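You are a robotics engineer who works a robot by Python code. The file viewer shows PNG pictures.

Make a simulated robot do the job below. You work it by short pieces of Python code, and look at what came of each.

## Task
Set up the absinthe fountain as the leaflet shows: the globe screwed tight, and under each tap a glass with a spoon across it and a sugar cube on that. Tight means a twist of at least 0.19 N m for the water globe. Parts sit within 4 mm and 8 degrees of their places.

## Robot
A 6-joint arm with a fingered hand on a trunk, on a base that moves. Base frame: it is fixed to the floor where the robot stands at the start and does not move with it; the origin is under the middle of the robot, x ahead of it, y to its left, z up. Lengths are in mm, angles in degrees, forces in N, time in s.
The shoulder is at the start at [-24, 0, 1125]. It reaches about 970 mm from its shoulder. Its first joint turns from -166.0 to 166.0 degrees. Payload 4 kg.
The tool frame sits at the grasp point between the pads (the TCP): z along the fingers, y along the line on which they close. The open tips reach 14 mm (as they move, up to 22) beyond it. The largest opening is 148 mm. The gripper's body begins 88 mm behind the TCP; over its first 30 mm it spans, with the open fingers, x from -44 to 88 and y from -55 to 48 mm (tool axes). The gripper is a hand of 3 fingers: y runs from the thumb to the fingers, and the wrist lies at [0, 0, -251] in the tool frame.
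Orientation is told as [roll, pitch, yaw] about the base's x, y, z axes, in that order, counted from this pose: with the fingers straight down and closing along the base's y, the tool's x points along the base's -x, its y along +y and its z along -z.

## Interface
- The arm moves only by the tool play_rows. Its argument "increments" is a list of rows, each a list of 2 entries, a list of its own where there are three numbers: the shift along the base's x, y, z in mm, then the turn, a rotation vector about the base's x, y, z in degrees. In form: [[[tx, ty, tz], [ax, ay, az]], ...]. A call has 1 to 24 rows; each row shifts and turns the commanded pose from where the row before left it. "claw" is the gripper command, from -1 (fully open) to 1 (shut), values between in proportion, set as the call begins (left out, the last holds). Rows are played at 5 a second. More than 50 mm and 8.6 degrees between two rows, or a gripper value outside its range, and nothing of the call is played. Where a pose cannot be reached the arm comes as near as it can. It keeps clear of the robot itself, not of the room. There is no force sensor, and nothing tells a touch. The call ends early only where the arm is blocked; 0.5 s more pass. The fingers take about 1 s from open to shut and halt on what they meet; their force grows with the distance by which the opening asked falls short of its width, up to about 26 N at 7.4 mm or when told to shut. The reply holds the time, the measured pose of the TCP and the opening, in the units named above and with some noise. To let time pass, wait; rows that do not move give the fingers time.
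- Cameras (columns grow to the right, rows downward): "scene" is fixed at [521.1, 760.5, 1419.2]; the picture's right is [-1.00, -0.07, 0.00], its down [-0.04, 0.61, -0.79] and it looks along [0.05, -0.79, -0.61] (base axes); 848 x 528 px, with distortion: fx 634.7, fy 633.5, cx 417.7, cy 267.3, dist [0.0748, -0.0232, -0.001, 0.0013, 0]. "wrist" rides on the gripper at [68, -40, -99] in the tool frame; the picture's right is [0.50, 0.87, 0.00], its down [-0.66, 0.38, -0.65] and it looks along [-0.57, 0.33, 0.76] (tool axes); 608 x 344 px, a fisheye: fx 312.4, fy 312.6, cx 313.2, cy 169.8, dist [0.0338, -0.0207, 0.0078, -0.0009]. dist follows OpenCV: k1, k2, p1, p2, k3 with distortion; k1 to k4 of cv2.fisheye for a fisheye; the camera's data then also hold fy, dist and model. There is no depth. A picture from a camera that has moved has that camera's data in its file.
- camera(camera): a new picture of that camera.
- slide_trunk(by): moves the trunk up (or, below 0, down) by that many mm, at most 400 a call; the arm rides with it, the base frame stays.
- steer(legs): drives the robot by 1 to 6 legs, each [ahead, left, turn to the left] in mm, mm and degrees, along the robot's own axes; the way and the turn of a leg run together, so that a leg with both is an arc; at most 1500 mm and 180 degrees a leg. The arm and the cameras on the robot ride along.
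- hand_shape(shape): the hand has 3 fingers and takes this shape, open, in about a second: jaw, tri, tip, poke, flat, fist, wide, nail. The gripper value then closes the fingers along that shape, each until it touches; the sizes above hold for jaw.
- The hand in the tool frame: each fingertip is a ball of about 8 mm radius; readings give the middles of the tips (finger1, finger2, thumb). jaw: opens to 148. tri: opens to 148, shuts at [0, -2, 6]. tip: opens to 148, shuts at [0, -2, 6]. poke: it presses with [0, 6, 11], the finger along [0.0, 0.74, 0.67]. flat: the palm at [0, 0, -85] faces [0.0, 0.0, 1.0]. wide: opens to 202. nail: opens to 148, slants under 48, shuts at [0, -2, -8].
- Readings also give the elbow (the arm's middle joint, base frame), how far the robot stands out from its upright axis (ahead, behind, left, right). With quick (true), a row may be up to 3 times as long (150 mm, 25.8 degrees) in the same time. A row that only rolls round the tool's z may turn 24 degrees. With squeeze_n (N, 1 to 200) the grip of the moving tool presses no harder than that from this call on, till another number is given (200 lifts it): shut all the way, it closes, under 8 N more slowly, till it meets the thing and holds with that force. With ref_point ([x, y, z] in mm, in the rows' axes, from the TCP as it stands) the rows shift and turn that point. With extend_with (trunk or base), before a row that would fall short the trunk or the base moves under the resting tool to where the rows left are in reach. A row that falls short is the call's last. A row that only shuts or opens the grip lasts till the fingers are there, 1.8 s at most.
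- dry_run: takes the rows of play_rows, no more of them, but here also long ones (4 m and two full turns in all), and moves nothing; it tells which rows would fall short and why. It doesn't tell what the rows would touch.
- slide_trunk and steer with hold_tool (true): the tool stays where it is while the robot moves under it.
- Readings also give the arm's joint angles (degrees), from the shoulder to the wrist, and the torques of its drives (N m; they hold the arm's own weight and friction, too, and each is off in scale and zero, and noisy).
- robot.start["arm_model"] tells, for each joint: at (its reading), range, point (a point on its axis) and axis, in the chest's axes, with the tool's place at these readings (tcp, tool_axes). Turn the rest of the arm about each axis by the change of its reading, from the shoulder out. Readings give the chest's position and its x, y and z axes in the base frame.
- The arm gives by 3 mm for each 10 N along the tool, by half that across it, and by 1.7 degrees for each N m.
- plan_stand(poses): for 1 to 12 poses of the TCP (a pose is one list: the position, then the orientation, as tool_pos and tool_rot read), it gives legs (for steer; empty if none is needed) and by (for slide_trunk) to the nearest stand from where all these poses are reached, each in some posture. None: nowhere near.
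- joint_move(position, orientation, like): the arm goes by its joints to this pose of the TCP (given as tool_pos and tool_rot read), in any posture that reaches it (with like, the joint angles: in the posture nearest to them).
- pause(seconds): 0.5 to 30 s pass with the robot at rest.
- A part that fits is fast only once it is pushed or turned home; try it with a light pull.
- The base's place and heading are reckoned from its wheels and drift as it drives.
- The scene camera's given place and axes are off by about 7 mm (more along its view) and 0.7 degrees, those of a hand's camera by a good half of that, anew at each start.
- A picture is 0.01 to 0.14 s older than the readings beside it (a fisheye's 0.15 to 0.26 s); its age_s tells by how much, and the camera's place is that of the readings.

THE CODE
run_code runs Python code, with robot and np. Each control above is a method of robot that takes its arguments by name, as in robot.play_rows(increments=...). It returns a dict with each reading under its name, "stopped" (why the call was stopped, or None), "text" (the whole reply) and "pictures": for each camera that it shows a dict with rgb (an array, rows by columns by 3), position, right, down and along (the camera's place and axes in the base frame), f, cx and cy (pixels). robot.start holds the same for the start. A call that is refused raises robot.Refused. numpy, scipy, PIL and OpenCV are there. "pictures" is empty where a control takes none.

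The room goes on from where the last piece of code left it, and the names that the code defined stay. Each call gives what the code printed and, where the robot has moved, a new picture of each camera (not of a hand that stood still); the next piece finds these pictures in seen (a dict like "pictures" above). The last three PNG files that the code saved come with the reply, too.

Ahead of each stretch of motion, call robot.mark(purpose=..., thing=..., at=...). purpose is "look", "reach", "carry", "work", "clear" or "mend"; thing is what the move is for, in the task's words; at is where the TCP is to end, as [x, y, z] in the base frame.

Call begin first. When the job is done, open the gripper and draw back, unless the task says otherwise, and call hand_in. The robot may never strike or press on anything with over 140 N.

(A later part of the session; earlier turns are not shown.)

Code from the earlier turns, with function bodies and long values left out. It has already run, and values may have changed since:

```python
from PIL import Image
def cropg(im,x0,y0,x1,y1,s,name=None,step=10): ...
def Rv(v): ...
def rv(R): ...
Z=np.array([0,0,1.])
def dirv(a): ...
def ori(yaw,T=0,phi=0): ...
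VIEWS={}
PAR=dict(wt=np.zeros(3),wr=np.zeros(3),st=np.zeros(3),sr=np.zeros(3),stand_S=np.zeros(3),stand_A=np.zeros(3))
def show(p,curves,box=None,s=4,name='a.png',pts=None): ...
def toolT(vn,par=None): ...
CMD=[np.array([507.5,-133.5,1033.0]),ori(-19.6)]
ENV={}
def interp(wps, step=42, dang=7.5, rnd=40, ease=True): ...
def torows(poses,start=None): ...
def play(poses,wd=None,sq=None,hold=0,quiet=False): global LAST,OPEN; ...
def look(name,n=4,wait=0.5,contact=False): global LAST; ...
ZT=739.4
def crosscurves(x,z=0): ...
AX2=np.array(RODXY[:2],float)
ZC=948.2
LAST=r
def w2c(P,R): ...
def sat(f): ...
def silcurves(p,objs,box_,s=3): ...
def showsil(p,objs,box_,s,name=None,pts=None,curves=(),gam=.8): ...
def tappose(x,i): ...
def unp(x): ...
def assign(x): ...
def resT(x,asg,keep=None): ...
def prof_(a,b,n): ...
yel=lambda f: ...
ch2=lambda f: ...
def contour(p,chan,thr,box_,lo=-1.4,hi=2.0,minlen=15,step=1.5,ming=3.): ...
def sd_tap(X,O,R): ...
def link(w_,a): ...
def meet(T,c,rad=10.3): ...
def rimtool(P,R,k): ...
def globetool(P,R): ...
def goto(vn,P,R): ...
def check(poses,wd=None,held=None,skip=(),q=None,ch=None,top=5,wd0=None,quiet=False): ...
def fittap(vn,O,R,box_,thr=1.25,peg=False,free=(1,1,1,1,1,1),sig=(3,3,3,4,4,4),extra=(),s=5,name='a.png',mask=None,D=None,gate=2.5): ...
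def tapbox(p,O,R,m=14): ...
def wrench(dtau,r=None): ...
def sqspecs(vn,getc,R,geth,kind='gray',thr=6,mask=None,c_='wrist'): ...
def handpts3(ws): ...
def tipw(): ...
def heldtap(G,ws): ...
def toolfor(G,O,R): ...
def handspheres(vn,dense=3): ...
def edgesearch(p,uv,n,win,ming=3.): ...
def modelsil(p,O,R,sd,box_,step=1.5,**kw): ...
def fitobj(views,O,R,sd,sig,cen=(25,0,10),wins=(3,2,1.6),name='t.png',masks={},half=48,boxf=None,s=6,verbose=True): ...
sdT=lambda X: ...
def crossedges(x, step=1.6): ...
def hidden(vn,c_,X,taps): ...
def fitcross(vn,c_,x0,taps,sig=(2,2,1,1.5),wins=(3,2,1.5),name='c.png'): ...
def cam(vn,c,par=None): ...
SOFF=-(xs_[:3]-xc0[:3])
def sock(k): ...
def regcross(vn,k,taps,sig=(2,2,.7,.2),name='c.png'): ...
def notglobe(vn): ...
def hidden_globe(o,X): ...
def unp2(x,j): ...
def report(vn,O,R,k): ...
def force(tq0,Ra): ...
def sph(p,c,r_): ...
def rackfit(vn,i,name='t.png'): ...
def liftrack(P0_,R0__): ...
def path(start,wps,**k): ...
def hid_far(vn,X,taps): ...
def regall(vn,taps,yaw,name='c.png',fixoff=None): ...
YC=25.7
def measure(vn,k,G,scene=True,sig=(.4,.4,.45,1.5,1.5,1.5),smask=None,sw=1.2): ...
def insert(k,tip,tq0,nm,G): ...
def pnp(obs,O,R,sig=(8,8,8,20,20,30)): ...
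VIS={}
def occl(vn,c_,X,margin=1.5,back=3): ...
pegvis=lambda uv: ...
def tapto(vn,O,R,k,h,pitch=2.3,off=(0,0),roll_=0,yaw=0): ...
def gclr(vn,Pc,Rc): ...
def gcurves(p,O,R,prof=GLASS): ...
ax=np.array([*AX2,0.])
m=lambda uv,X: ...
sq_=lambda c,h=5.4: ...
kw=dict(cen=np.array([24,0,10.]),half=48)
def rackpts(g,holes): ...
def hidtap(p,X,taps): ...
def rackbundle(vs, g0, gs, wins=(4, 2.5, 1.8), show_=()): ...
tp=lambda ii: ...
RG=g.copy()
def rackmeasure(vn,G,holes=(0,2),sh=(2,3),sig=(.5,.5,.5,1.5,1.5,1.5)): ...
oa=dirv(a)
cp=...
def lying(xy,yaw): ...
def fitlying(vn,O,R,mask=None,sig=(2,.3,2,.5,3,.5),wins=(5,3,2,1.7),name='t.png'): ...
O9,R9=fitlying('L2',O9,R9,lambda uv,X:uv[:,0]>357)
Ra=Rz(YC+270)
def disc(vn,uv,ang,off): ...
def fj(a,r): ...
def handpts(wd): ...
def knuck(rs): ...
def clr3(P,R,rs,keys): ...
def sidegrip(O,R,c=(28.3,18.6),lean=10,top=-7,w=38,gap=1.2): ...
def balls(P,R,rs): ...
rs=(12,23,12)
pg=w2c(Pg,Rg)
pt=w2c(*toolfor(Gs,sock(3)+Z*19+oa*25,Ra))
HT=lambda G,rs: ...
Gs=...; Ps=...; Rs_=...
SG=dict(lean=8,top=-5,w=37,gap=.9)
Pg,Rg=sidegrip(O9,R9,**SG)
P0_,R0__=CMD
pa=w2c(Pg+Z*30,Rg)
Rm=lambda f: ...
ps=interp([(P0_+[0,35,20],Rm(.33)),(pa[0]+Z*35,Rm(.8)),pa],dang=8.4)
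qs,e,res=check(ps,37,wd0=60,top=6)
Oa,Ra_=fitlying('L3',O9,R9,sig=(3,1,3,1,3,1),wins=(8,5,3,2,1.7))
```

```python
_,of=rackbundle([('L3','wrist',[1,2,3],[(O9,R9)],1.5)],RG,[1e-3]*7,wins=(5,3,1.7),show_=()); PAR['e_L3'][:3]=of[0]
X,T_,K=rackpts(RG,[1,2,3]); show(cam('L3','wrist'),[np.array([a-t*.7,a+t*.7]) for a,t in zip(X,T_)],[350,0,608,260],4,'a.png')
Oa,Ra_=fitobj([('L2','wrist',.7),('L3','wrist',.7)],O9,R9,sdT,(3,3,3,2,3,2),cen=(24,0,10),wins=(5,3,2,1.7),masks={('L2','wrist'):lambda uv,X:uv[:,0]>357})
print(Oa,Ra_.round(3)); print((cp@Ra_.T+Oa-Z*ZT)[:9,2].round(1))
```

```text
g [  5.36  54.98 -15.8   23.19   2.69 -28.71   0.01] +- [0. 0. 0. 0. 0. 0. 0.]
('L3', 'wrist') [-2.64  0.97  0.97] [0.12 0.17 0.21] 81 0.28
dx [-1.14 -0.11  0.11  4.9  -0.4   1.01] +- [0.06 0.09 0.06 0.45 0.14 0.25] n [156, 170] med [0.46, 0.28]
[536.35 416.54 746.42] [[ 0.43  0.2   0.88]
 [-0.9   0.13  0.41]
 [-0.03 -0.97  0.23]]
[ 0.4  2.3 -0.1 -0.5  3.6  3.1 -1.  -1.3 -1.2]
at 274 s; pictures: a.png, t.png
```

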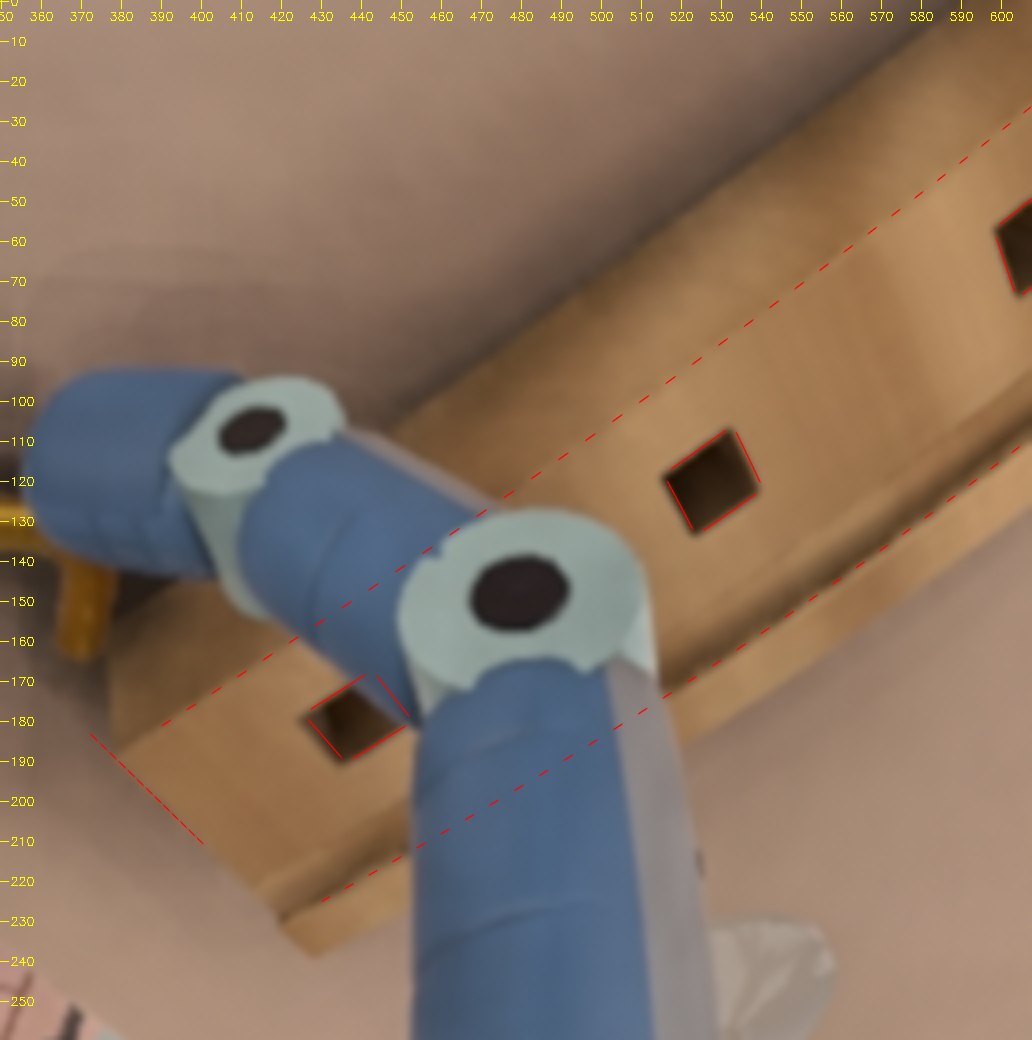

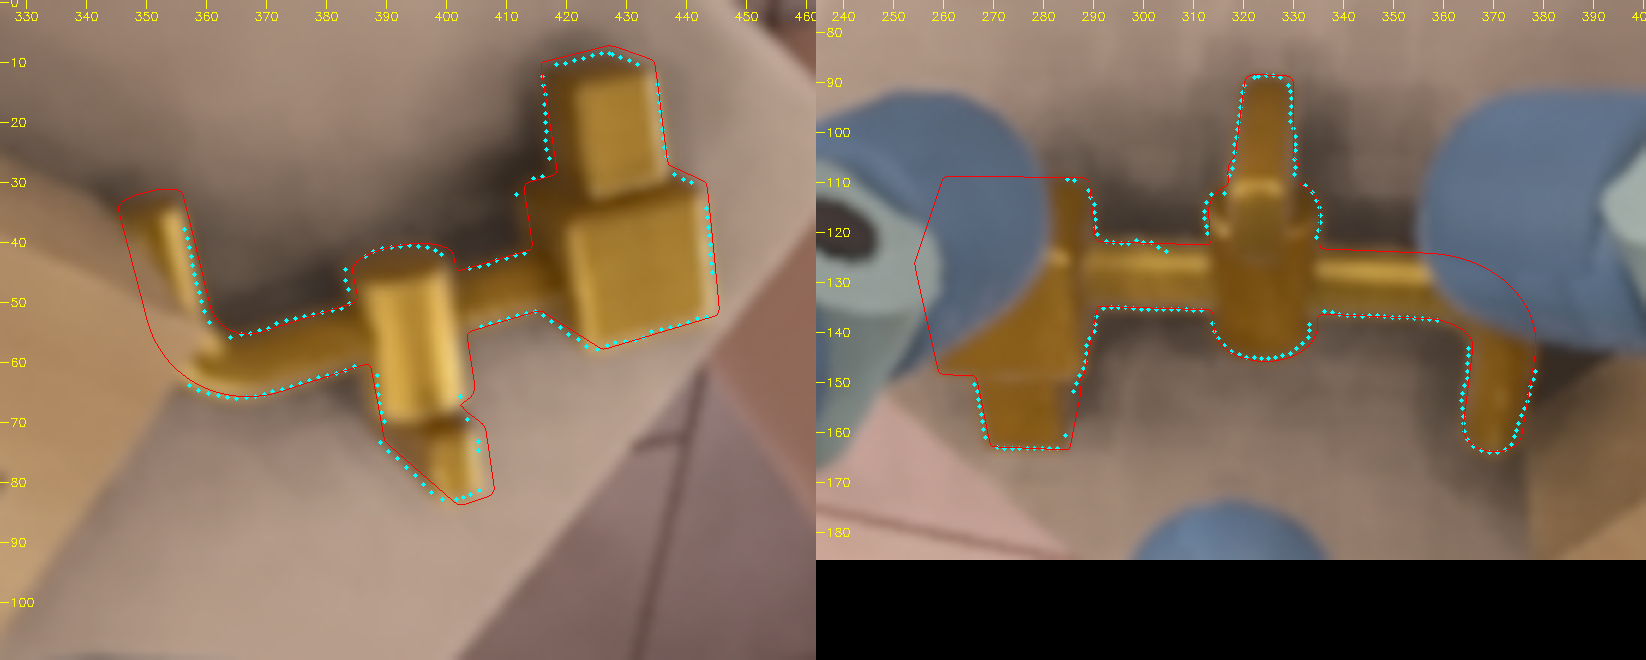

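```python
Ob,Rb=fitlying('L3',Oa,Ra_,sig=(2,.3,2,.6,2,.6),wins=(3,2,1.7),name=None); print(Ob,Rb.round(3),(cp@Rb.T+Ob-Z*ZT)[:9,2].round(1))
ZT0=ZT
def sg_at(O,R,**k):
    global ZT
    ZT=float(np.mean((cp@R.T+O)[[0,2,3],2])); r_=sidegrip(O,R,**k); zt=ZT; ZT=ZT0; return r_+(zt,)
SG=dict(lean=7.5,top=-5,w=37,gap=.9)
Pg,Rg,zt=sg_at(Ob,Rb,**SG); print(zt); ENV['TL']=(sd_tap,Ob,Rb)
pg=goto('L3',Pg+Z*3,Rg); print(pg[0]-CMD[0],rv(pg[1]@CMD[1].T))
ps=interp([(pg[0]+Z*14,pg[1]),pg],step=12); check(ps,37)
robot.mark(purpose='mend',thing='tap',at=[float(x) for x in pg[0]])
play(ps); look('L4',n=8,wait=0)
P,R=toolT('L4'); Oc,Rc=fitlying('L4',Ob,Rb,sig=(3,2,3,1,1,1),wins=(7,4,2.5,1.7)); print(Oc,Rc.round(3)); print((cp@Rc.T+Oc-Z*ZT)[:9,2].round(1))
rs_=np.linalg.norm(np.array(LAST['fingertips'])[:,:2],axis=1); B=balls(P,R,rs_); print('balls',((B-Oc)@Rc).round(1),'z',B[:,2]-ZT,'centre',(P+R[:,2]*6-Oc)@Rc)
```

```text
dx [-0.12  0.03 -0.1   0.2   0.22  0.32] +- [0.06 0.23 0.22 0.37 0.19 0.26] n [171] med [0.21]
[536.27 416.67 746.49] [[ 0.42  0.2   0.88]
 [-0.91  0.13  0.41]
 [-0.04 -0.97  0.23]] [ 0.4  2.3  0.1 -0.5  3.8  3.2 -1.  -1.3 -1.5]
739.3741320579592
[ -2.55  -1.   -28.23] [-0.14 -0.2   0.34]
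n 4 ikerr 0.1 qend [-56.  63.   0.  71.   1.  36. 130.] maxdq [0. 1. 0. 1. 0. 1. 1.] min|J6| 36.0
  clear [('table', (2.6, 3, 23)), ('TL', (4.2, 3, 35)), ('rack', (14.9, 3, 7)), ('ridge', (42.8, 3, 18)), ('glassC', (104.1, 3, 42))]
t 275.5 pos [564.8, 396.0, 760.2] err [2.77 2.69 1.  ] [-0.26  0.36 -0.62] w 36.7 q [-55.8, 63.0, 0.0, 69.8, 0.6, 36.8, 130.9] 
   tq [-2.75, -24.43, -0.48, -6.3, 0.13, -0.15, -0.11] tips [[23.6, 12.5, 6.5], [-22.5, 13.4, 5.9], [-0.4, -26.6, 6.5]]
L4 P [564.45 394.66 760.62] read-Pm [ 0.17  0.85 -0.34] Pm-cmd-b [ 0.6   1.63 -0.26] rot-cmd [-0.21  0.32 -0.63] w 36.7
dx [ 0.99  1.69 -1.84 -0.28  0.11 -0.13] +- [0.05 0.25 0.28 0.34 0.17 0.19] n [231] med [0.29]
[535.43 415.29 744.38] [[ 0.42  0.19  0.89]
 [-0.91  0.13  0.4 ]
 [-0.04 -0.97  0.23]]
[-1.8  0.1 -2.1 -2.6  1.6  1.  -3.  -3.3 -3.5]
balls [[ 53.3  -2.5  33.1]
 [ 27.5 -11.3  -8.8]
 [  3.2  -7.2  34.6]] z [13.1  12.94 19.86] centre [27.96 -7.01 19.47]
at 276 s; pictures: scene, wrist, t.png
```

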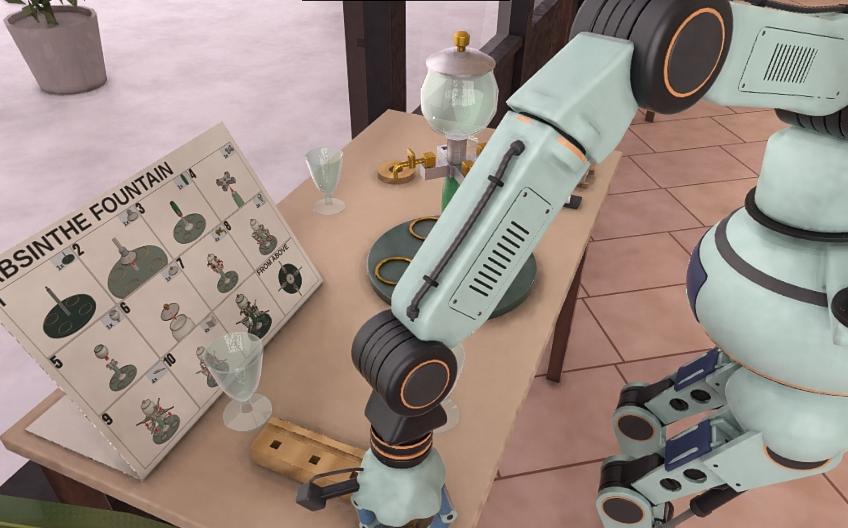

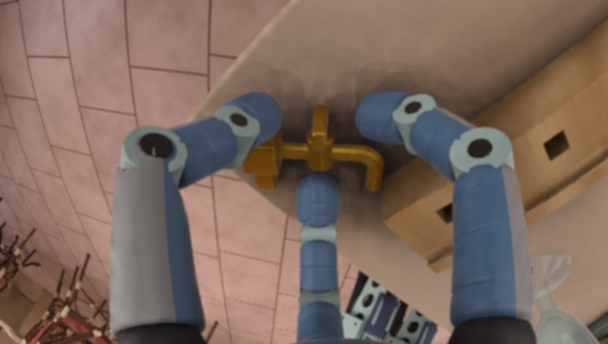

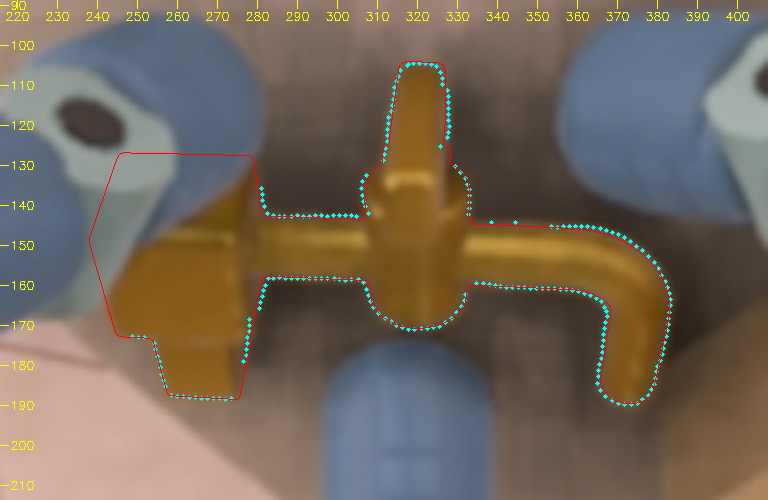

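```python
Oc,Rc=fitlying('L4',Oc,Rc,sig=(3,3,3,5,3,3),wins=(3,2.5,1.7),name=None); print(Oc,Rc.round(3)); print((cp@Rc.T+Oc-Z*ZT)[:9,2].round(1))
_,of=rackbundle([('L4','wrist',[1,2,3],[(Oc,Rc)],1.5)],RG,[1e-3]*7,wins=(5,3,1.7))
# rest on handle, block and spout
def rest(O,R):
    pts=np.array([[28,10.8,20.6],[7.8,7.67,.6],[55,3.6,-13.]]); n=np.cross(pts[1]-pts[0],pts[2]-pts[0]); n*=-np.sign(n[1])/np.linalg.norm(n); nw=R@n; c=O+R@[24,0,10]
    R2=Rv(np.degrees(np.cross(nw,Z)))@R; return c-R2@[24,0,10],R2
Od,Rd=fitlying('L4',*rest(Oc,Rc),sig=(3,3,3,.3,3,.3),wins=(3,2.5,1.7)); print(Od,Rd.round(3)); print((cp@Rd.T+Od-Z*ZT)[:9,2].round(1))
for dz in (0,3.4):
    print('balls',((B-Z*dz-Od)@Rd).round(1),'z',B[:,2]-dz-ZT,'centre',(P+R[:,2]*6-Z*dz-Od)@Rd,'shut',((balls(P,R,rs)-Z*dz-Od)@Rd).round(1))
```

```text
dx [-0.01  0.08 -0.06 -0.18 -0.04 -0.03] +- [0.05 0.28 0.29 0.44 0.17 0.22] n [223] med [0.28]
[535.38 415.27 744.3 ] [[ 0.42  0.19  0.89]
 [-0.91  0.13  0.41]
 [-0.04 -0.97  0.23]]
[-1.9 -0.1 -2.2 -2.7  1.4  0.9 -3.1 -3.4 -3.5]
g [  5.36  54.98 -15.8   23.19   2.69 -28.71   0.01] +- [0. 0. 0. 0. 0. 0. 0.]
('L4', 'wrist') [-2.63  1.07  3.29] [0.11 0.19 0.19] 61 0.27
dx [-0.06  0.99 -0.86  0.38 -0.2  -0.03] +- [0.05 0.25 0.25 0.26 0.16 0.19] n [228] med [0.4]
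[534.64 414.99 743.42] [[ 0.42  0.16  0.89]
 [-0.91  0.11  0.41]
 [-0.03 -0.98  0.19]]
[-3.5 -1.9 -3.2 -3.6 -0.1 -0.6 -3.5 -3.8 -3.7]
balls [[ 53.4  -4.3  33.8]
 [ 27.6 -11.6  -8.3]
 [  3.4  -9.4  35.2]] z [13.1  12.94 19.86] centre [28.1  -8.43 20.1 ] shut [[ 40.6  -6.4  26.9]
 [ 27.6 -11.2  -5.1]
 [ 15.8  -8.9  27.6]]
balls [[53.5 -1.  33.2]
 [27.7 -8.2 -9. ]
 [ 3.5 -6.  34.6]] z [ 9.7   9.54 16.46] centre [28.2  -5.09 19.45] shut [[40.7 -3.  26.2]
 [27.7 -7.9 -5.8]
 [15.9 -5.6 27. ]]
at 276 s; pictures: t.png
```

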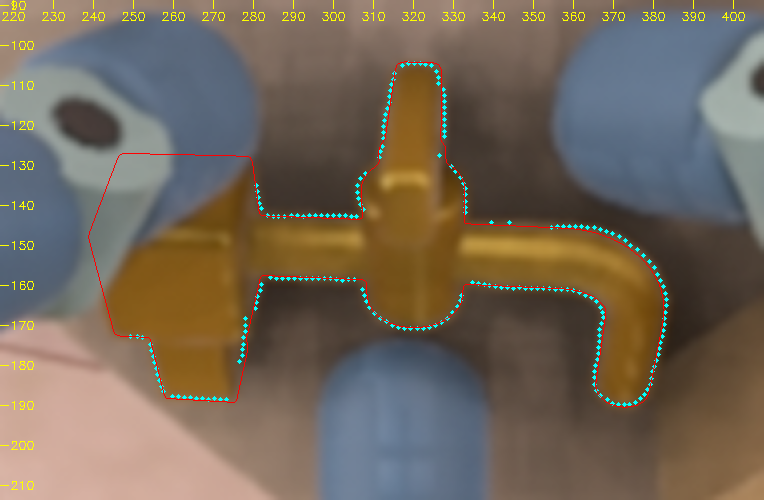

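```python
P0_,R0__=CMD; d=-Z*4.3-.5*Rd[:,2]*[1,1,0]; tqo=np.array(LAST['joint torques'])
robot.mark(purpose='mend',thing='tap',at=[float(x) for x in P0_+d])
play([(P0_+d*.6,R0__),(P0_+d,R0__)]); print(force(tqo,np.eye(3))); look('L5',n=8,wait=0)
P,R=toolT('L5'); Oe,Re=fitlying('L5',Od,Rd,sig=(3,3,3,.5,1,.5),wins=(5,2.5,1.7)); zt=(cp@Re.T+Oe)[[0,2,3,6,8],2].mean(); print(Oe,zt-ZT)
rs_=np.linalg.norm(np.array(LAST['fingertips'])[:,:2],axis=1); B=balls(P,R,rs_); print('balls',((B-Oe)@Re).round(1),'over table',B[:,2]-zt,'centre',(P+R[:,2]*6-Oe)@Re)
```

```text
t 276.2 pos [564.4, 393.4, 756.5] err [2.82 0.29 1.6 ] [-0.17  0.25 -0.62] w 36.6 q [-55.8, 63.3, 0.0, 69.9, 0.6, 36.4, 130.9] 
   tq [-2.26, -23.43, -0.19, -6.68, -0.03, 0.02, -0.1] tips [[21.9, 13.0, 5.9], [-22.5, 13.4, 5.9], [-0.4, -26.6, 6.5]]
[ 1.08 -0.04 -1.1 ]
L5 P [563.8  393.53 756.85] read-Pm [ 0.51 -0.22 -0.5 ] Pm-cmd-b [0.31 0.32 0.51] rot-cmd [-0.24  0.26 -0.64] w 36.6
dx [ 0.53 -0.6   0.    0.75  0.17 -0.01] +- [0.05 0.25 0.25 0.29 0.15 0.17] n [228] med [0.35]
[534.84 414.52 743.87] -3.0364025847685525
balls [[ 52.6  -0.1  31.6]
 [ 28.   -7.7 -10. ]
 [  3.6  -5.   33.5]] over table [12.5  12.19 19.12] centre [28.41 -4.25 18.4 ]
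at 276 s; pictures: scene, wrist, t.png
```

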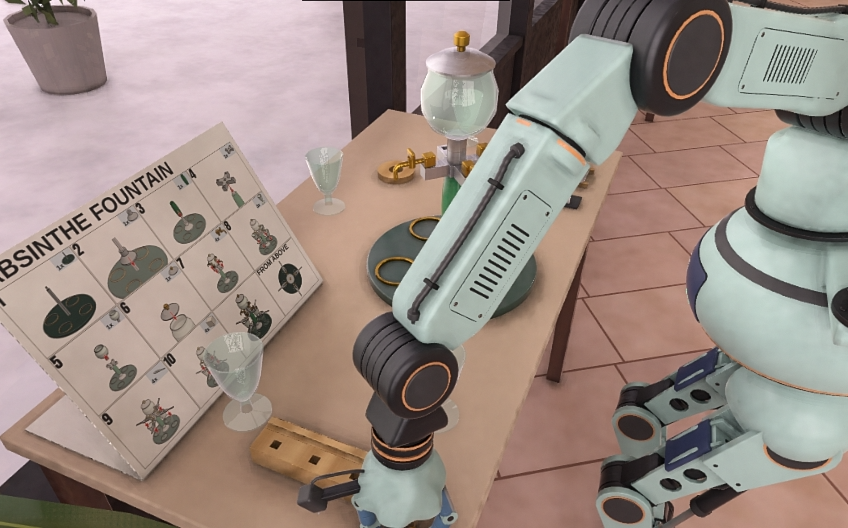

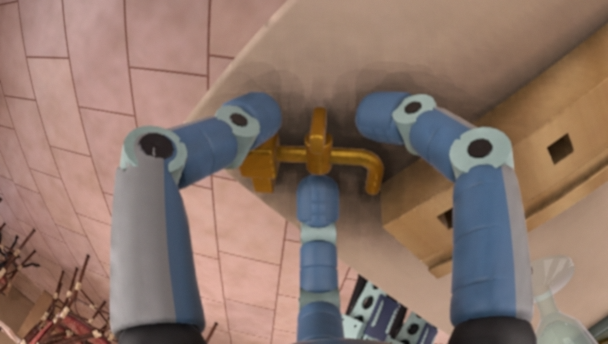

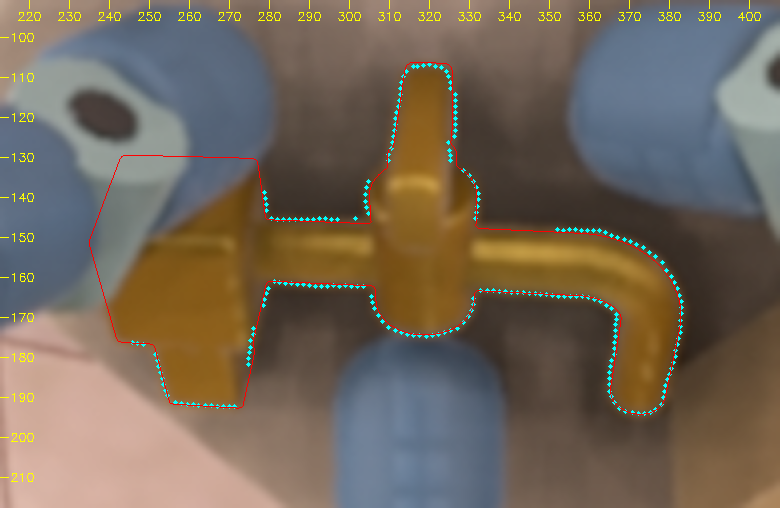

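```python
def dcen(vn,uv):
    f=cam(vn,'wrist')['f32'].mean(2); x0,y0=uv; yy,xx=np.mgrid[y0-7:y0+8,x0-9:x0+10]; s=f[y0-7:y0+8,x0-9:x0+10]; lo,hi=s.min(),np.percentile(s,85); w_=np.clip(((lo+hi)/2-s)/(hi-lo)*4+.5,0,1); return np.array([(xx*w_).sum(),(yy*w_).sum()])/w_.sum()
for uv in [(413,107),(238,119)]: print([dcen(v,uv) for v in ('L3','L4','L5')])
a=cam('L4','wrist')['f32']; b=cam('L5','wrist')['f32']
Image.fromarray(cropg(np.clip(128+(b-a)*4,0,255).astype(np.uint8),200,70,450,260,5)).save('a.png')
Image.fromarray(cropg(np.clip((b/255)**.7*300,0,255).astype(np.uint8),200,60,450,240,5)).save('b.png')
```

```text
[array([412.41, 107.19]), array([412.38, 107.2 ]), array([412.38, 107.19])]
[array([238.43, 119.43]), array([238.48, 119.47]), array([238.55, 119.46])]
at 276 s; pictures: a.png, b.png
```

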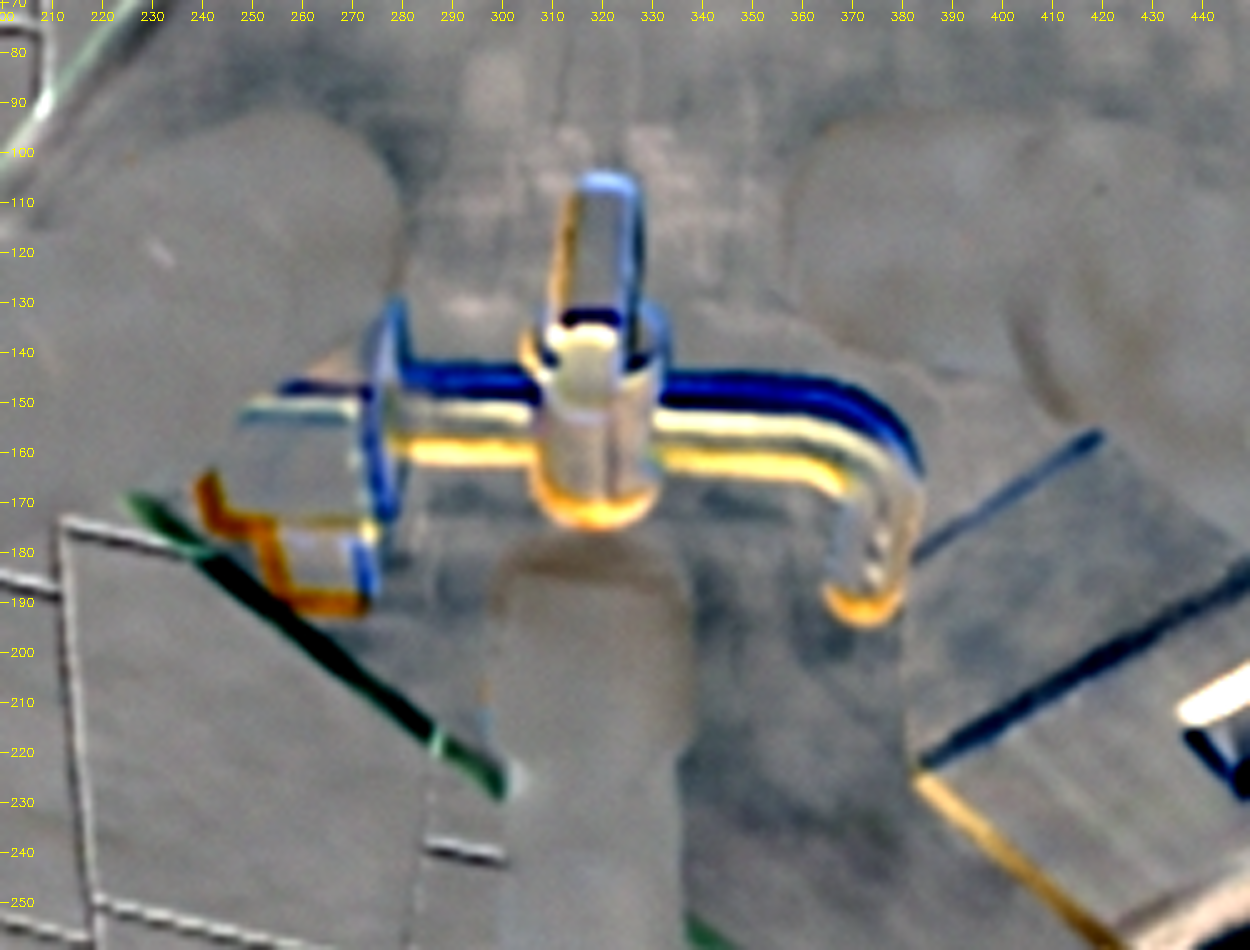

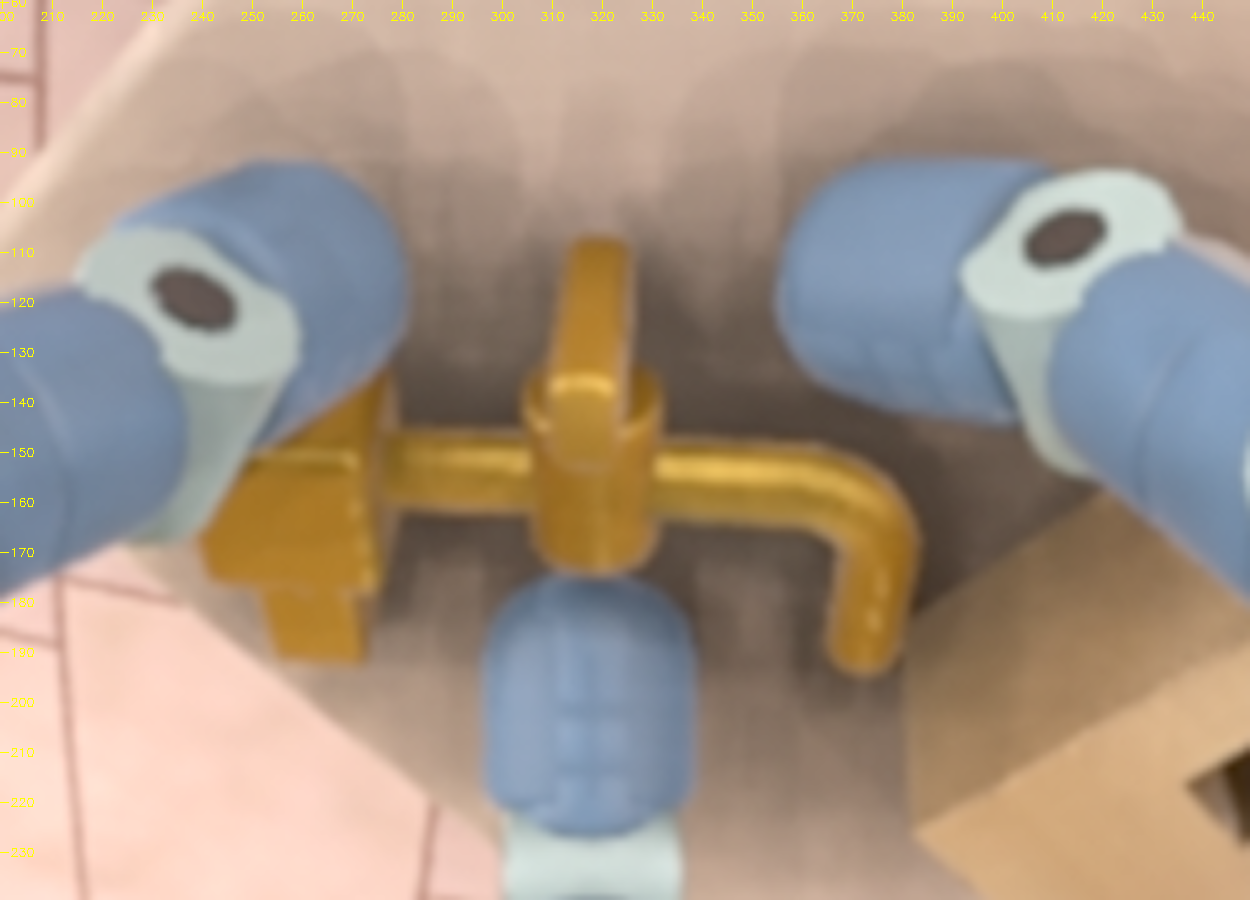

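```python
P0_,R0__=CMD; d=-Z*1.0
robot.mark(purpose='mend',thing='tap',at=[float(x) for x in P0_+d])
play([(P0_+d,R0__)],quiet=True); tqo=np.array(LAST['joint torques'])
play([],wd=0,sq=10,hold=1); print(force(tqo,np.eye(3))); look('L6',n=8,wait=0,contact=True)
P,R=toolT('L6'); Of,Rf=fitobj([('L6','wrist',.7)],Oe,Re,sdT,(3,3,3,5,5,5),cen=(28,0,14),wins=(8,5,2.5,1.7)); print(Of-Oe,rv(Re.T@Rf))
tp_=np.array(LAST['fingertips']); B=(tp_+np.array([dirv(a)*2.4 for a in(30,150,270)]))@R.T+P; print('balls',((B-Of)@Rf).round(1),'over table',B[:,2]-zt,'centre',(P+R[:,2]*6-Of)@Rf)
```

```text
t 278.3 pos [562.6, 394.6, 755.8] err [1.02 1.49 1.9 ] [-0.27  0.35 -0.12] w 15.9 q [-55.8, 63.5, 0.0, 69.7, 0.6, 36.4, 130.4] 
   tq [-2.82, -23.9, -0.35, -7.18, 0.17, -0.11, -0.13] tips [[10.9, 7.0, 5.5], [-15.3, 9.3, 5.0], [0.0, -14.4, 5.7]]
[-0.96 -0.28  4.7 ]
L6 P [562.97 394.22 755.83] read-Pm [-0.37  0.38 -0.03] Pm-cmd-b [-0.61  0.91  0.34] rot-cmd [-0.23  0.31 -0.13] w 15.9
dx [-1.51 -0.22  2.11 -1.38 -2.22 -1.63] +- [0.07 0.5  0.48 0.43 0.29 0.29] n [91] med [0.19]
[0.56 1.3  0.03] [-1.38 -2.22 -1.63]
balls [[42.9 -1.1 21.9]
 [28.8 -6.1 -4.6]
 [15.1 -4.5 24.7]] over table [12.81 12.81 16.48] centre [29.12 -3.11 15.5 ]
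at 278 s; pictures: scene, wrist, t.png
```

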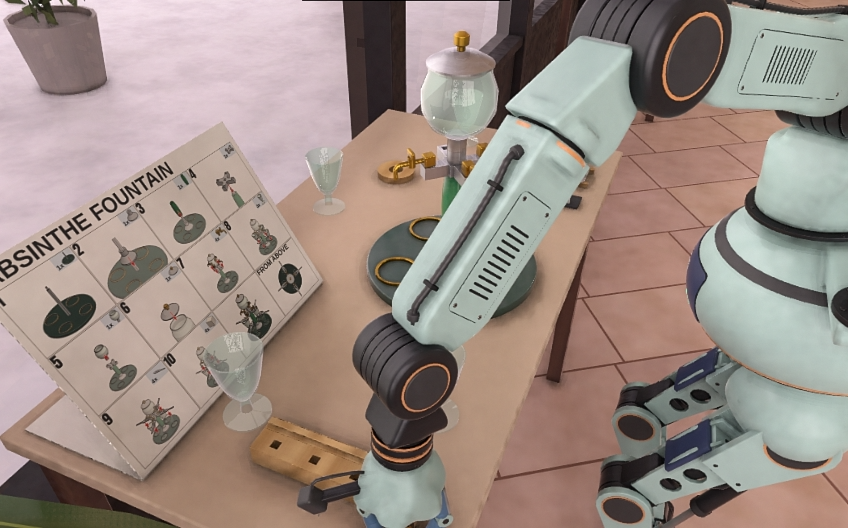

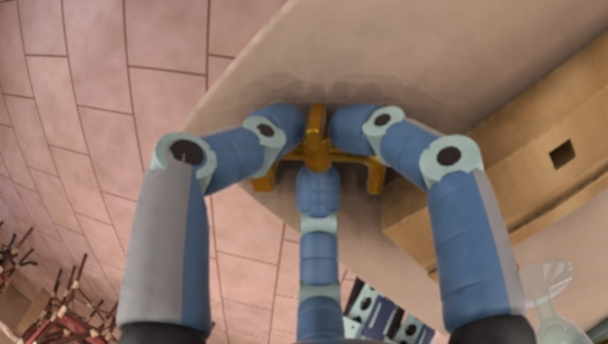

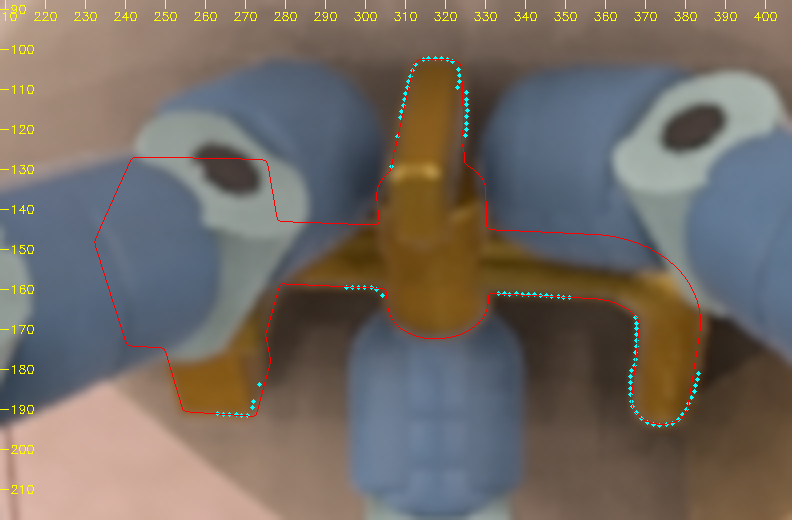

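```python
Gs=(R.T@(Of-P),R.T@Rf); P0_,R0__=CMD; aw=dirv(110)
robot.mark(purpose='carry',thing='tap',at=[float(x) for x in P0_+Z*15])
play([(P0_+Z*z,R0__) for z in (1.5,4,8,14)]); look('L7',n=8,wait=0)
P,R=toolT('L7'); Of,Rf=fitobj([('L7','wrist',.7)],P+R@Gs[0],R@Gs[1],sdT,(2,2,2,4,4,4),cen=(28,0,14),wins=(5,2.5,1.7)); G_=(R.T@(Of-P),R.T@Rf); print('change',G_[0]-Gs[0],rv(Gs[1].T@G_[1])); Gs=G_
tp_=np.array(LAST['fingertips']); B=(tp_+np.array([dirv(a)*2.4 for a in(30,150,270)]))@R.T+P; print('balls',((B-Of)@Rf).round(1),'centre',(P+R[:,2]*6-Of)@Rf)
rs=tuple(np.linalg.norm(tp_[:,:2],axis=1)); Ps,Rs_=toolfor(Gs,sock(3),Ra); print('globe',[clr3(Ps+Z*h,Rs_,rs,['globe'])['globe'][0] for h in (0,15,17.5,20)],clr3(Ps,Rs_,rs,['crossB','t2']))
```

```text
t 279.6 pos [563.4, 393.0, 769.8] err [ 1.82 -0.11  1.9 ] [-0.17  0.35 -0.12] w 14.7 q [-55.9, 61.8, 0.0, 70.7, 0.6, 37.1, 130.5] 
   tq [-2.76, -24.22, -0.12, -7.65, 0.15, 0.01, -0.12] tips [[10.9, 7.8, 5.1], [-15.3, 9.3, 5.0], [0.0, -14.4, 5.7]]
L7 P [563.49 393.4  769.72] read-Pm [-0.06 -0.44 -0.01] Pm-cmd-b [-0.12  0.13  0.32] rot-cmd [-0.18  0.29 -0.11] w 14.7
dx [ 0.7   1.73 -1.16 -2.37 -0.44 -1.83] +- [0.09 0.49 0.43 0.6  0.3  0.4 ] n [90] med [0.31]
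change [-0.41  1.56  2.03] [-2.37 -0.44 -1.83]
balls [[43.1 -3.1 22.4]
 [28.2 -7.1 -3.8]
 [14.7 -7.1 25.7]] centre [28.59 -4.93 16.45]
globe [15.4, 8.6, 7.1, 5.8] {'crossB': (6.1, 23), 't2': (22.5, 175)}
at 280 s; pictures: scene, wrist, t.png
```

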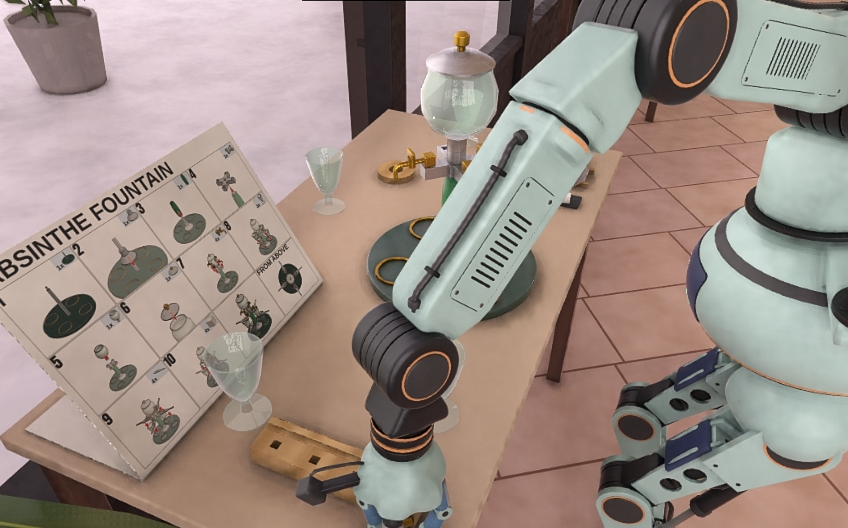

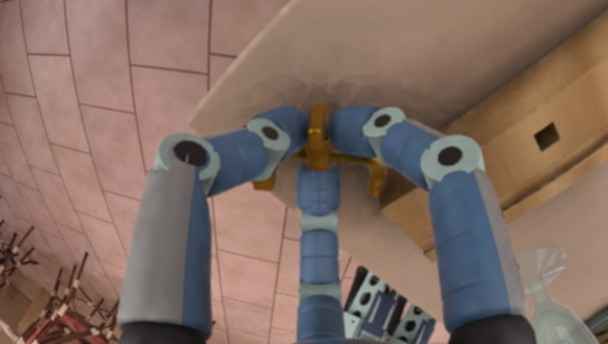

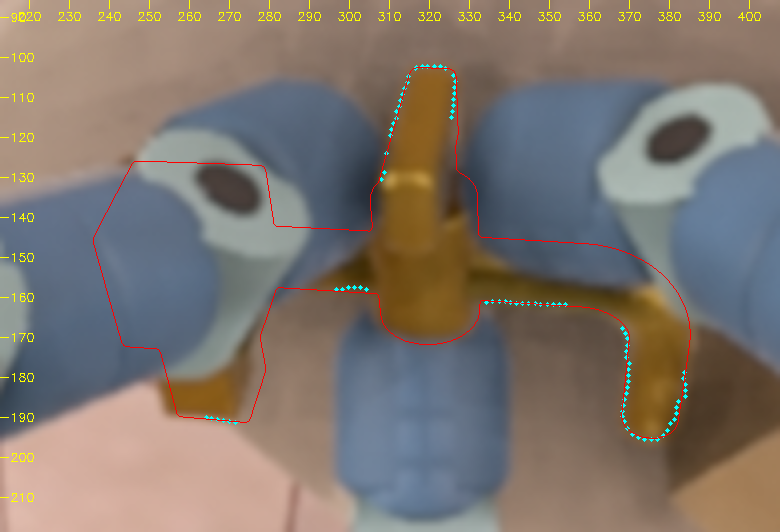

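```python
look('L8',n=8,wait=1.5); print(LAST['fingertips'])
a=cam('L7','wrist')['f32']; b=cam('L8','wrist')['f32']
Image.fromarray(cropg(np.clip(128+(b-a)*4,0,255).astype(np.uint8),220,80,420,230,5)).save('a.png')
vis=lambda uv:((uv[:,1]>183)&(uv[:,0]<280))|((uv[:,0]>262)&(uv[:,0]<280)&(uv[:,1]>177))|((uv[:,0]>302)&(uv[:,0]<335)&(uv[:,1]>160))|((uv[:,0]>310)&(uv[:,0]<329)&(uv[:,1]<128))|((uv[:,0]>290)&(uv[:,0]<365)&(uv[:,1]>156))
VIS[('L8','wrist')]=vis
P,R=toolT('L8'); Of,Rf=fitobj([('L8','wrist',.7)],P+R@Gs[0]+cam('L8','wrist')['along']*-2,R@Gs[1],sdT,(2,2,2,4,4,4),cen=(28,0,14),wins=(5,3.5,2.5,1.7)); G_=(R.T@(Of-P),R.T@Rf); print('change',G_[0]-Gs[0],rv(Gs[1].T@G_[1]))
tp_=np.array(LAST['fingertips']); B=(tp_+np.array([dirv(a)*2.4 for a in(30,150,270)]))@R.T+P; print('balls',((B-Of)@Rf).round(1),'centre',(P+R[:,2]*6-Of)@Rf)
```

```text
L8 P [563.55 393.4  769.83] read-Pm [-0.03 -0.43  0.02] Pm-cmd-b [-0.05  0.13  0.48] rot-cmd [-0.24  0.3  -0.12] w 14.7
[[10.9, 7.8, 5.1], [-15.3, 9.3, 5.0], [0.0, -14.4, 5.7]]
dx [-0.02 -0.69  0.78  0.61  1.77  1.19] +- [0.09 0.35 0.31 0.46 0.16 0.25] n [137] med [0.3]
change [ 2.12 -2.06 -2.64] [0.61 1.77 1.19]
balls [[42.6 -1.2 20.7]
 [28.4 -5.2 -5.9]
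 [14.  -4.6 23.1]] centre [28.25 -2.83 14.33]
at 281 s; pictures: scene, wrist, a.png, t.png
```

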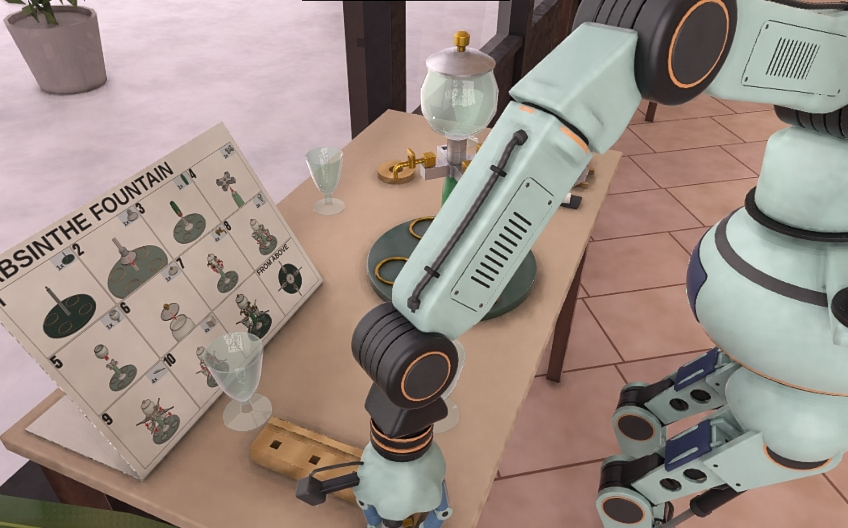

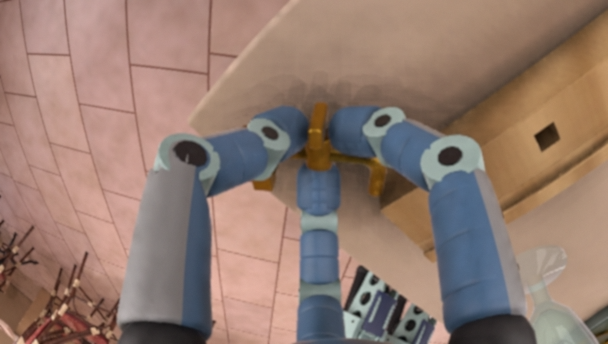

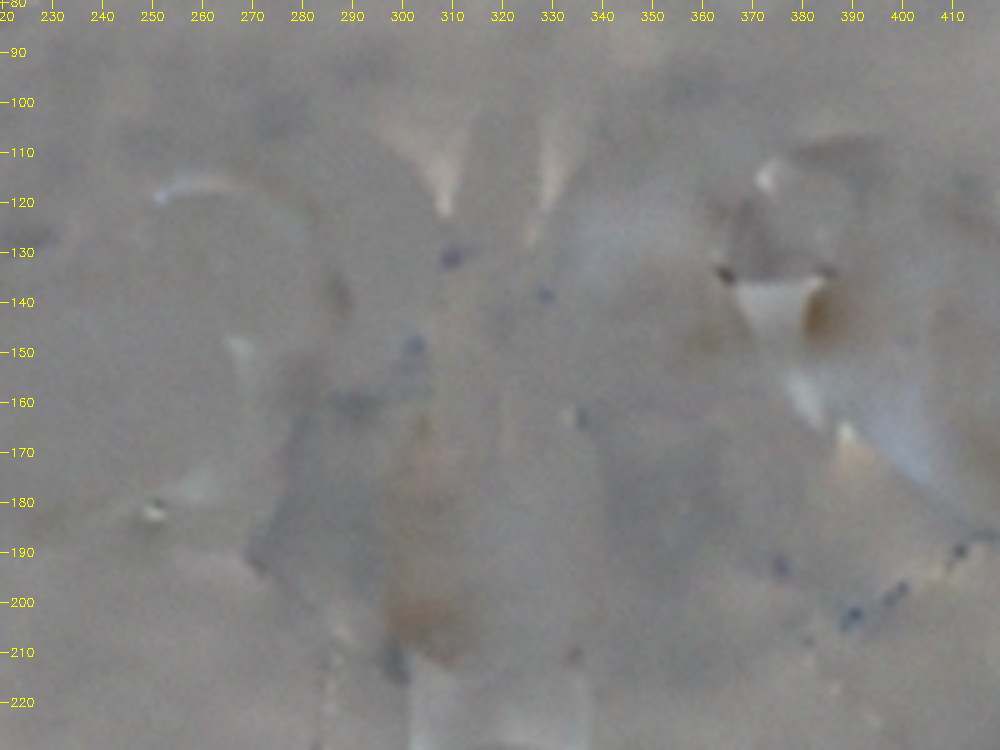

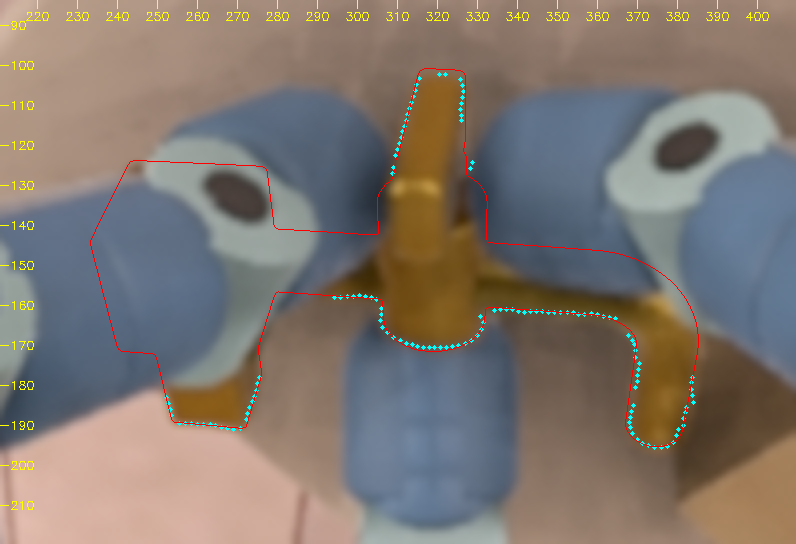

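```python
Gs=G_; Ps,Rs_=toolfor(Gs,sock(3),Ra); print('globe',[clr3(Ps+Z*h,Rs_,rs,['globe'])['globe'][0] for h in (0,15,17.5,20)],clr3(Ps,Rs_,rs,['crossB','t2']))
ENV.pop('TL',None); P0_,R0__=CMD
pt=w2c(*toolfor(Gs,sock(3)+Z*21+oa*16,Ra)); Rm=lambda f:Rv(rv(pt[1]@R0__.T)*f)@R0__
wps=[(P0_+Z*60+[3,-3,0],R0__),(np.array([600,300,935.]),R0__),(ax+dirv(20)*200+Z*1000,R0__),(ax+dirv(-35)*200+Z*1005,Rm(.1)),(pt[0]+oa*85+Z*15,Rm(.6)),(pt[0]+oa*40+Z*3,pt[1]),pt]
ps=interp(wps,rnd=60); qs,e,res=check(ps,8,wd0=8,held=HT(Gs,rs),top=12); print(qs[::3].round(0))
rows=torows(ps)
for k in (0,): print(robot.dry_run(increments=torows(ps[1::2]+ps[-1:]))['text'])
```

```text
globe [13.7, 5.6, 5.0, 4.2] {'crossB': (6.3, 23), 't2': (20.6, 175)}
n 31 ikerr 0.1 qend [ 30.  46.   0. 113.  96.  88. -43.] maxdq [ 4.  4.  0.  8. 11.  7. 13.] min|J6| 37.0
  clear [('crossB', (8.2, 30, 76)), ('rack', (8.8, 0, 80)), ('globe', (13.6, 30, 114)), ('table', (33.6, 0, 70)), ('ridge', (40.1, 0, 80)), ('t2', (44.8, 30, 229)), ('crossA', (46.6, 30, 77)), ('col', (48.6, 30, 77)), ('rod', (49.1, 30, 76)), ('t0', (54.5, 30, 70)), ('lid', (74.4, 16, 48)), ('glassC', (80.6, 4, 80))]
[[-56.  62.   0.  71.   1.  37. 130.]
 [-54.  51.   0.  76.   1.  43. 128.]
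 [-46.  41.   0.  80.   3.  49. 119.]
 [-35.  37.   0.  81.   5.  52. 106.]
 [-23.  37.   0.  76.   7.  58.  94.]
 [-12.  41.   0.  64.   8.  67.  84.]
 [  1.  41.   0.  63.  14.  67.  69.]
 [ 13.  37.   0.  75.  31.  58.  46.]
 [ 25.  34.   0.  93.  63.  58.   7.]
 [ 31.  39.   0. 102.  84.  72. -22.]
 [ 31.  46.   0. 110.  95.  88. -41.]]
every row is in reach
fingertips at the last pose, as now bent (base frame): [[561.0, -232.0, 989.0], [553.0, -223.0, 966.0], [548.0, -212.0, 991.0]]
at 281 s; pictures: scene, wrist
```

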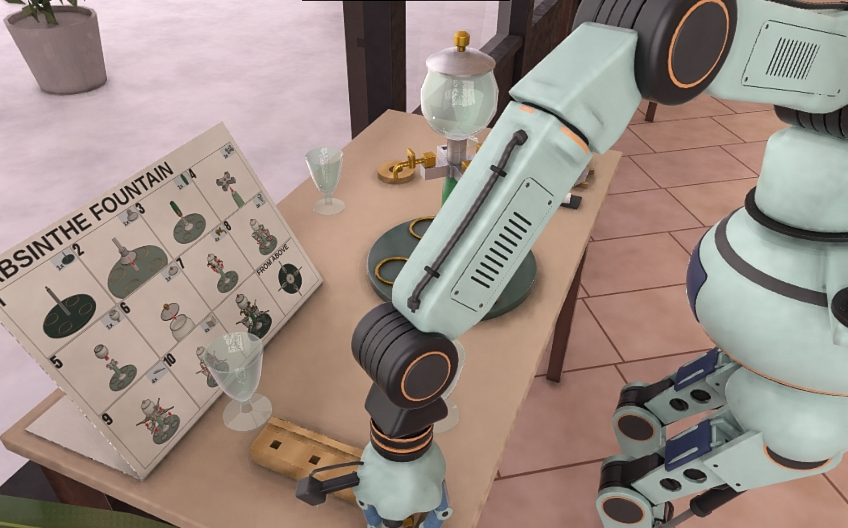

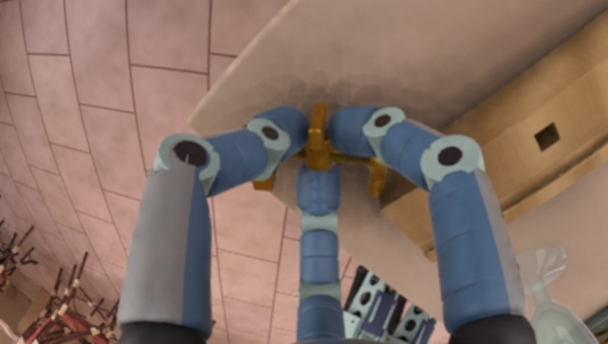

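```python
pt=w2c(*toolfor(Gs,sock(3)+Z*22+oa*22,Ra)); wps[-1]=pt; wps[-2]=(pt[0]+oa*35+Z*3,pt[1]); wps[-3]=(pt[0]+oa*80+Z*15,Rm(.6))
ps=interp(wps,rnd=60); qs,e,res=check(ps,8,wd0=8,held=HT(Gs,rs),top=4)
robot.mark(purpose='carry',thing='tap',at=[float(x) for x in pt[0]])
play(ps); look('L9',n=10)
VIS[('L9','wrist')]=vis
P,R=toolT('L9'); Of,Rf=fitobj([('L9','wrist',.7)],P+R@Gs[0],R@Gs[1],sdT,(2,2,2,4,4,4),cen=(28,0,14),wins=(5,3.5,2.5,1.7)); G_=(R.T@(Of-P),R.T@Rf); print('change',G_[0]-Gs[0],rv(Gs[1].T@G_[1])); report('L9',Of,Rf,3)
VIEWS['L9']['soff']=SOFF; cc3=crosscurves(np.r_[AX2,ZC,YC,0,0])
showsil(cam('L9','wrist'),[(Of,Rf,sdT,kw)],(100,80,400,300),4,'a.png',curves=cc3); showsil(cam('L9','scene'),[(Of,Rf,sdT,kw)],(410,110,470,170),18,'b.png',curves=cc3);
```

```text
n 31 ikerr 0.1 qend [ 31.  46.   0. 112.  96.  88. -42.] maxdq [ 4.  4.  0.  8. 11.  7. 13.] min|J6| 37.0
  clear [('rack', (8.7, 0, 80)), ('crossB', (10.8, 30, 77)), ('globe', (17.7, 30, 114)), ('table', (33.5, 0, 70))]
t 288.0 pos [551.9, -232.2, 987.0] err [ 1.96 -0.8   3.67] [ 0.14  0.19 -0.31] w 15.6 q [30.6, 45.5, 0.0, 112.2, 96.0, 88.2, -42.1] 
   tq [1.19, -19.12, -0.48, -4.3, 0.34, 1.25, -0.01] tips [[10.3, 5.7, 4.8], [-13.8, 7.1, 5.3], [0.2, -13.5, 4.5]]
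L9 P [ 551.96 -232.1   986.33] read-Pm [-0.07  0.09 -0.03] Pm-cmd-b [ 0.03 -1.29  2.  ] rot-cmd [ 0.11  0.25 -0.23] w 15.6
dx [-0.58 -1.3   2.03 -0.45  0.2  -2.79] +- [0.07 0.34 0.33 0.33 0.18 0.2 ] n [135] med [0.23]
change [ 1.49 -1.62 -0.1 ] [-0.45  0.2  -2.79]
grip [28.9  -1.48 12.3 ] lean 86.0 rot [-0.63  0.41 -3.02] peg tip [22.11 -0.49 10.9 ] origin [22.22 -0.33 25.6 ]
at 289 s; pictures: scene, wrist, t.png, a.png, b.png
```

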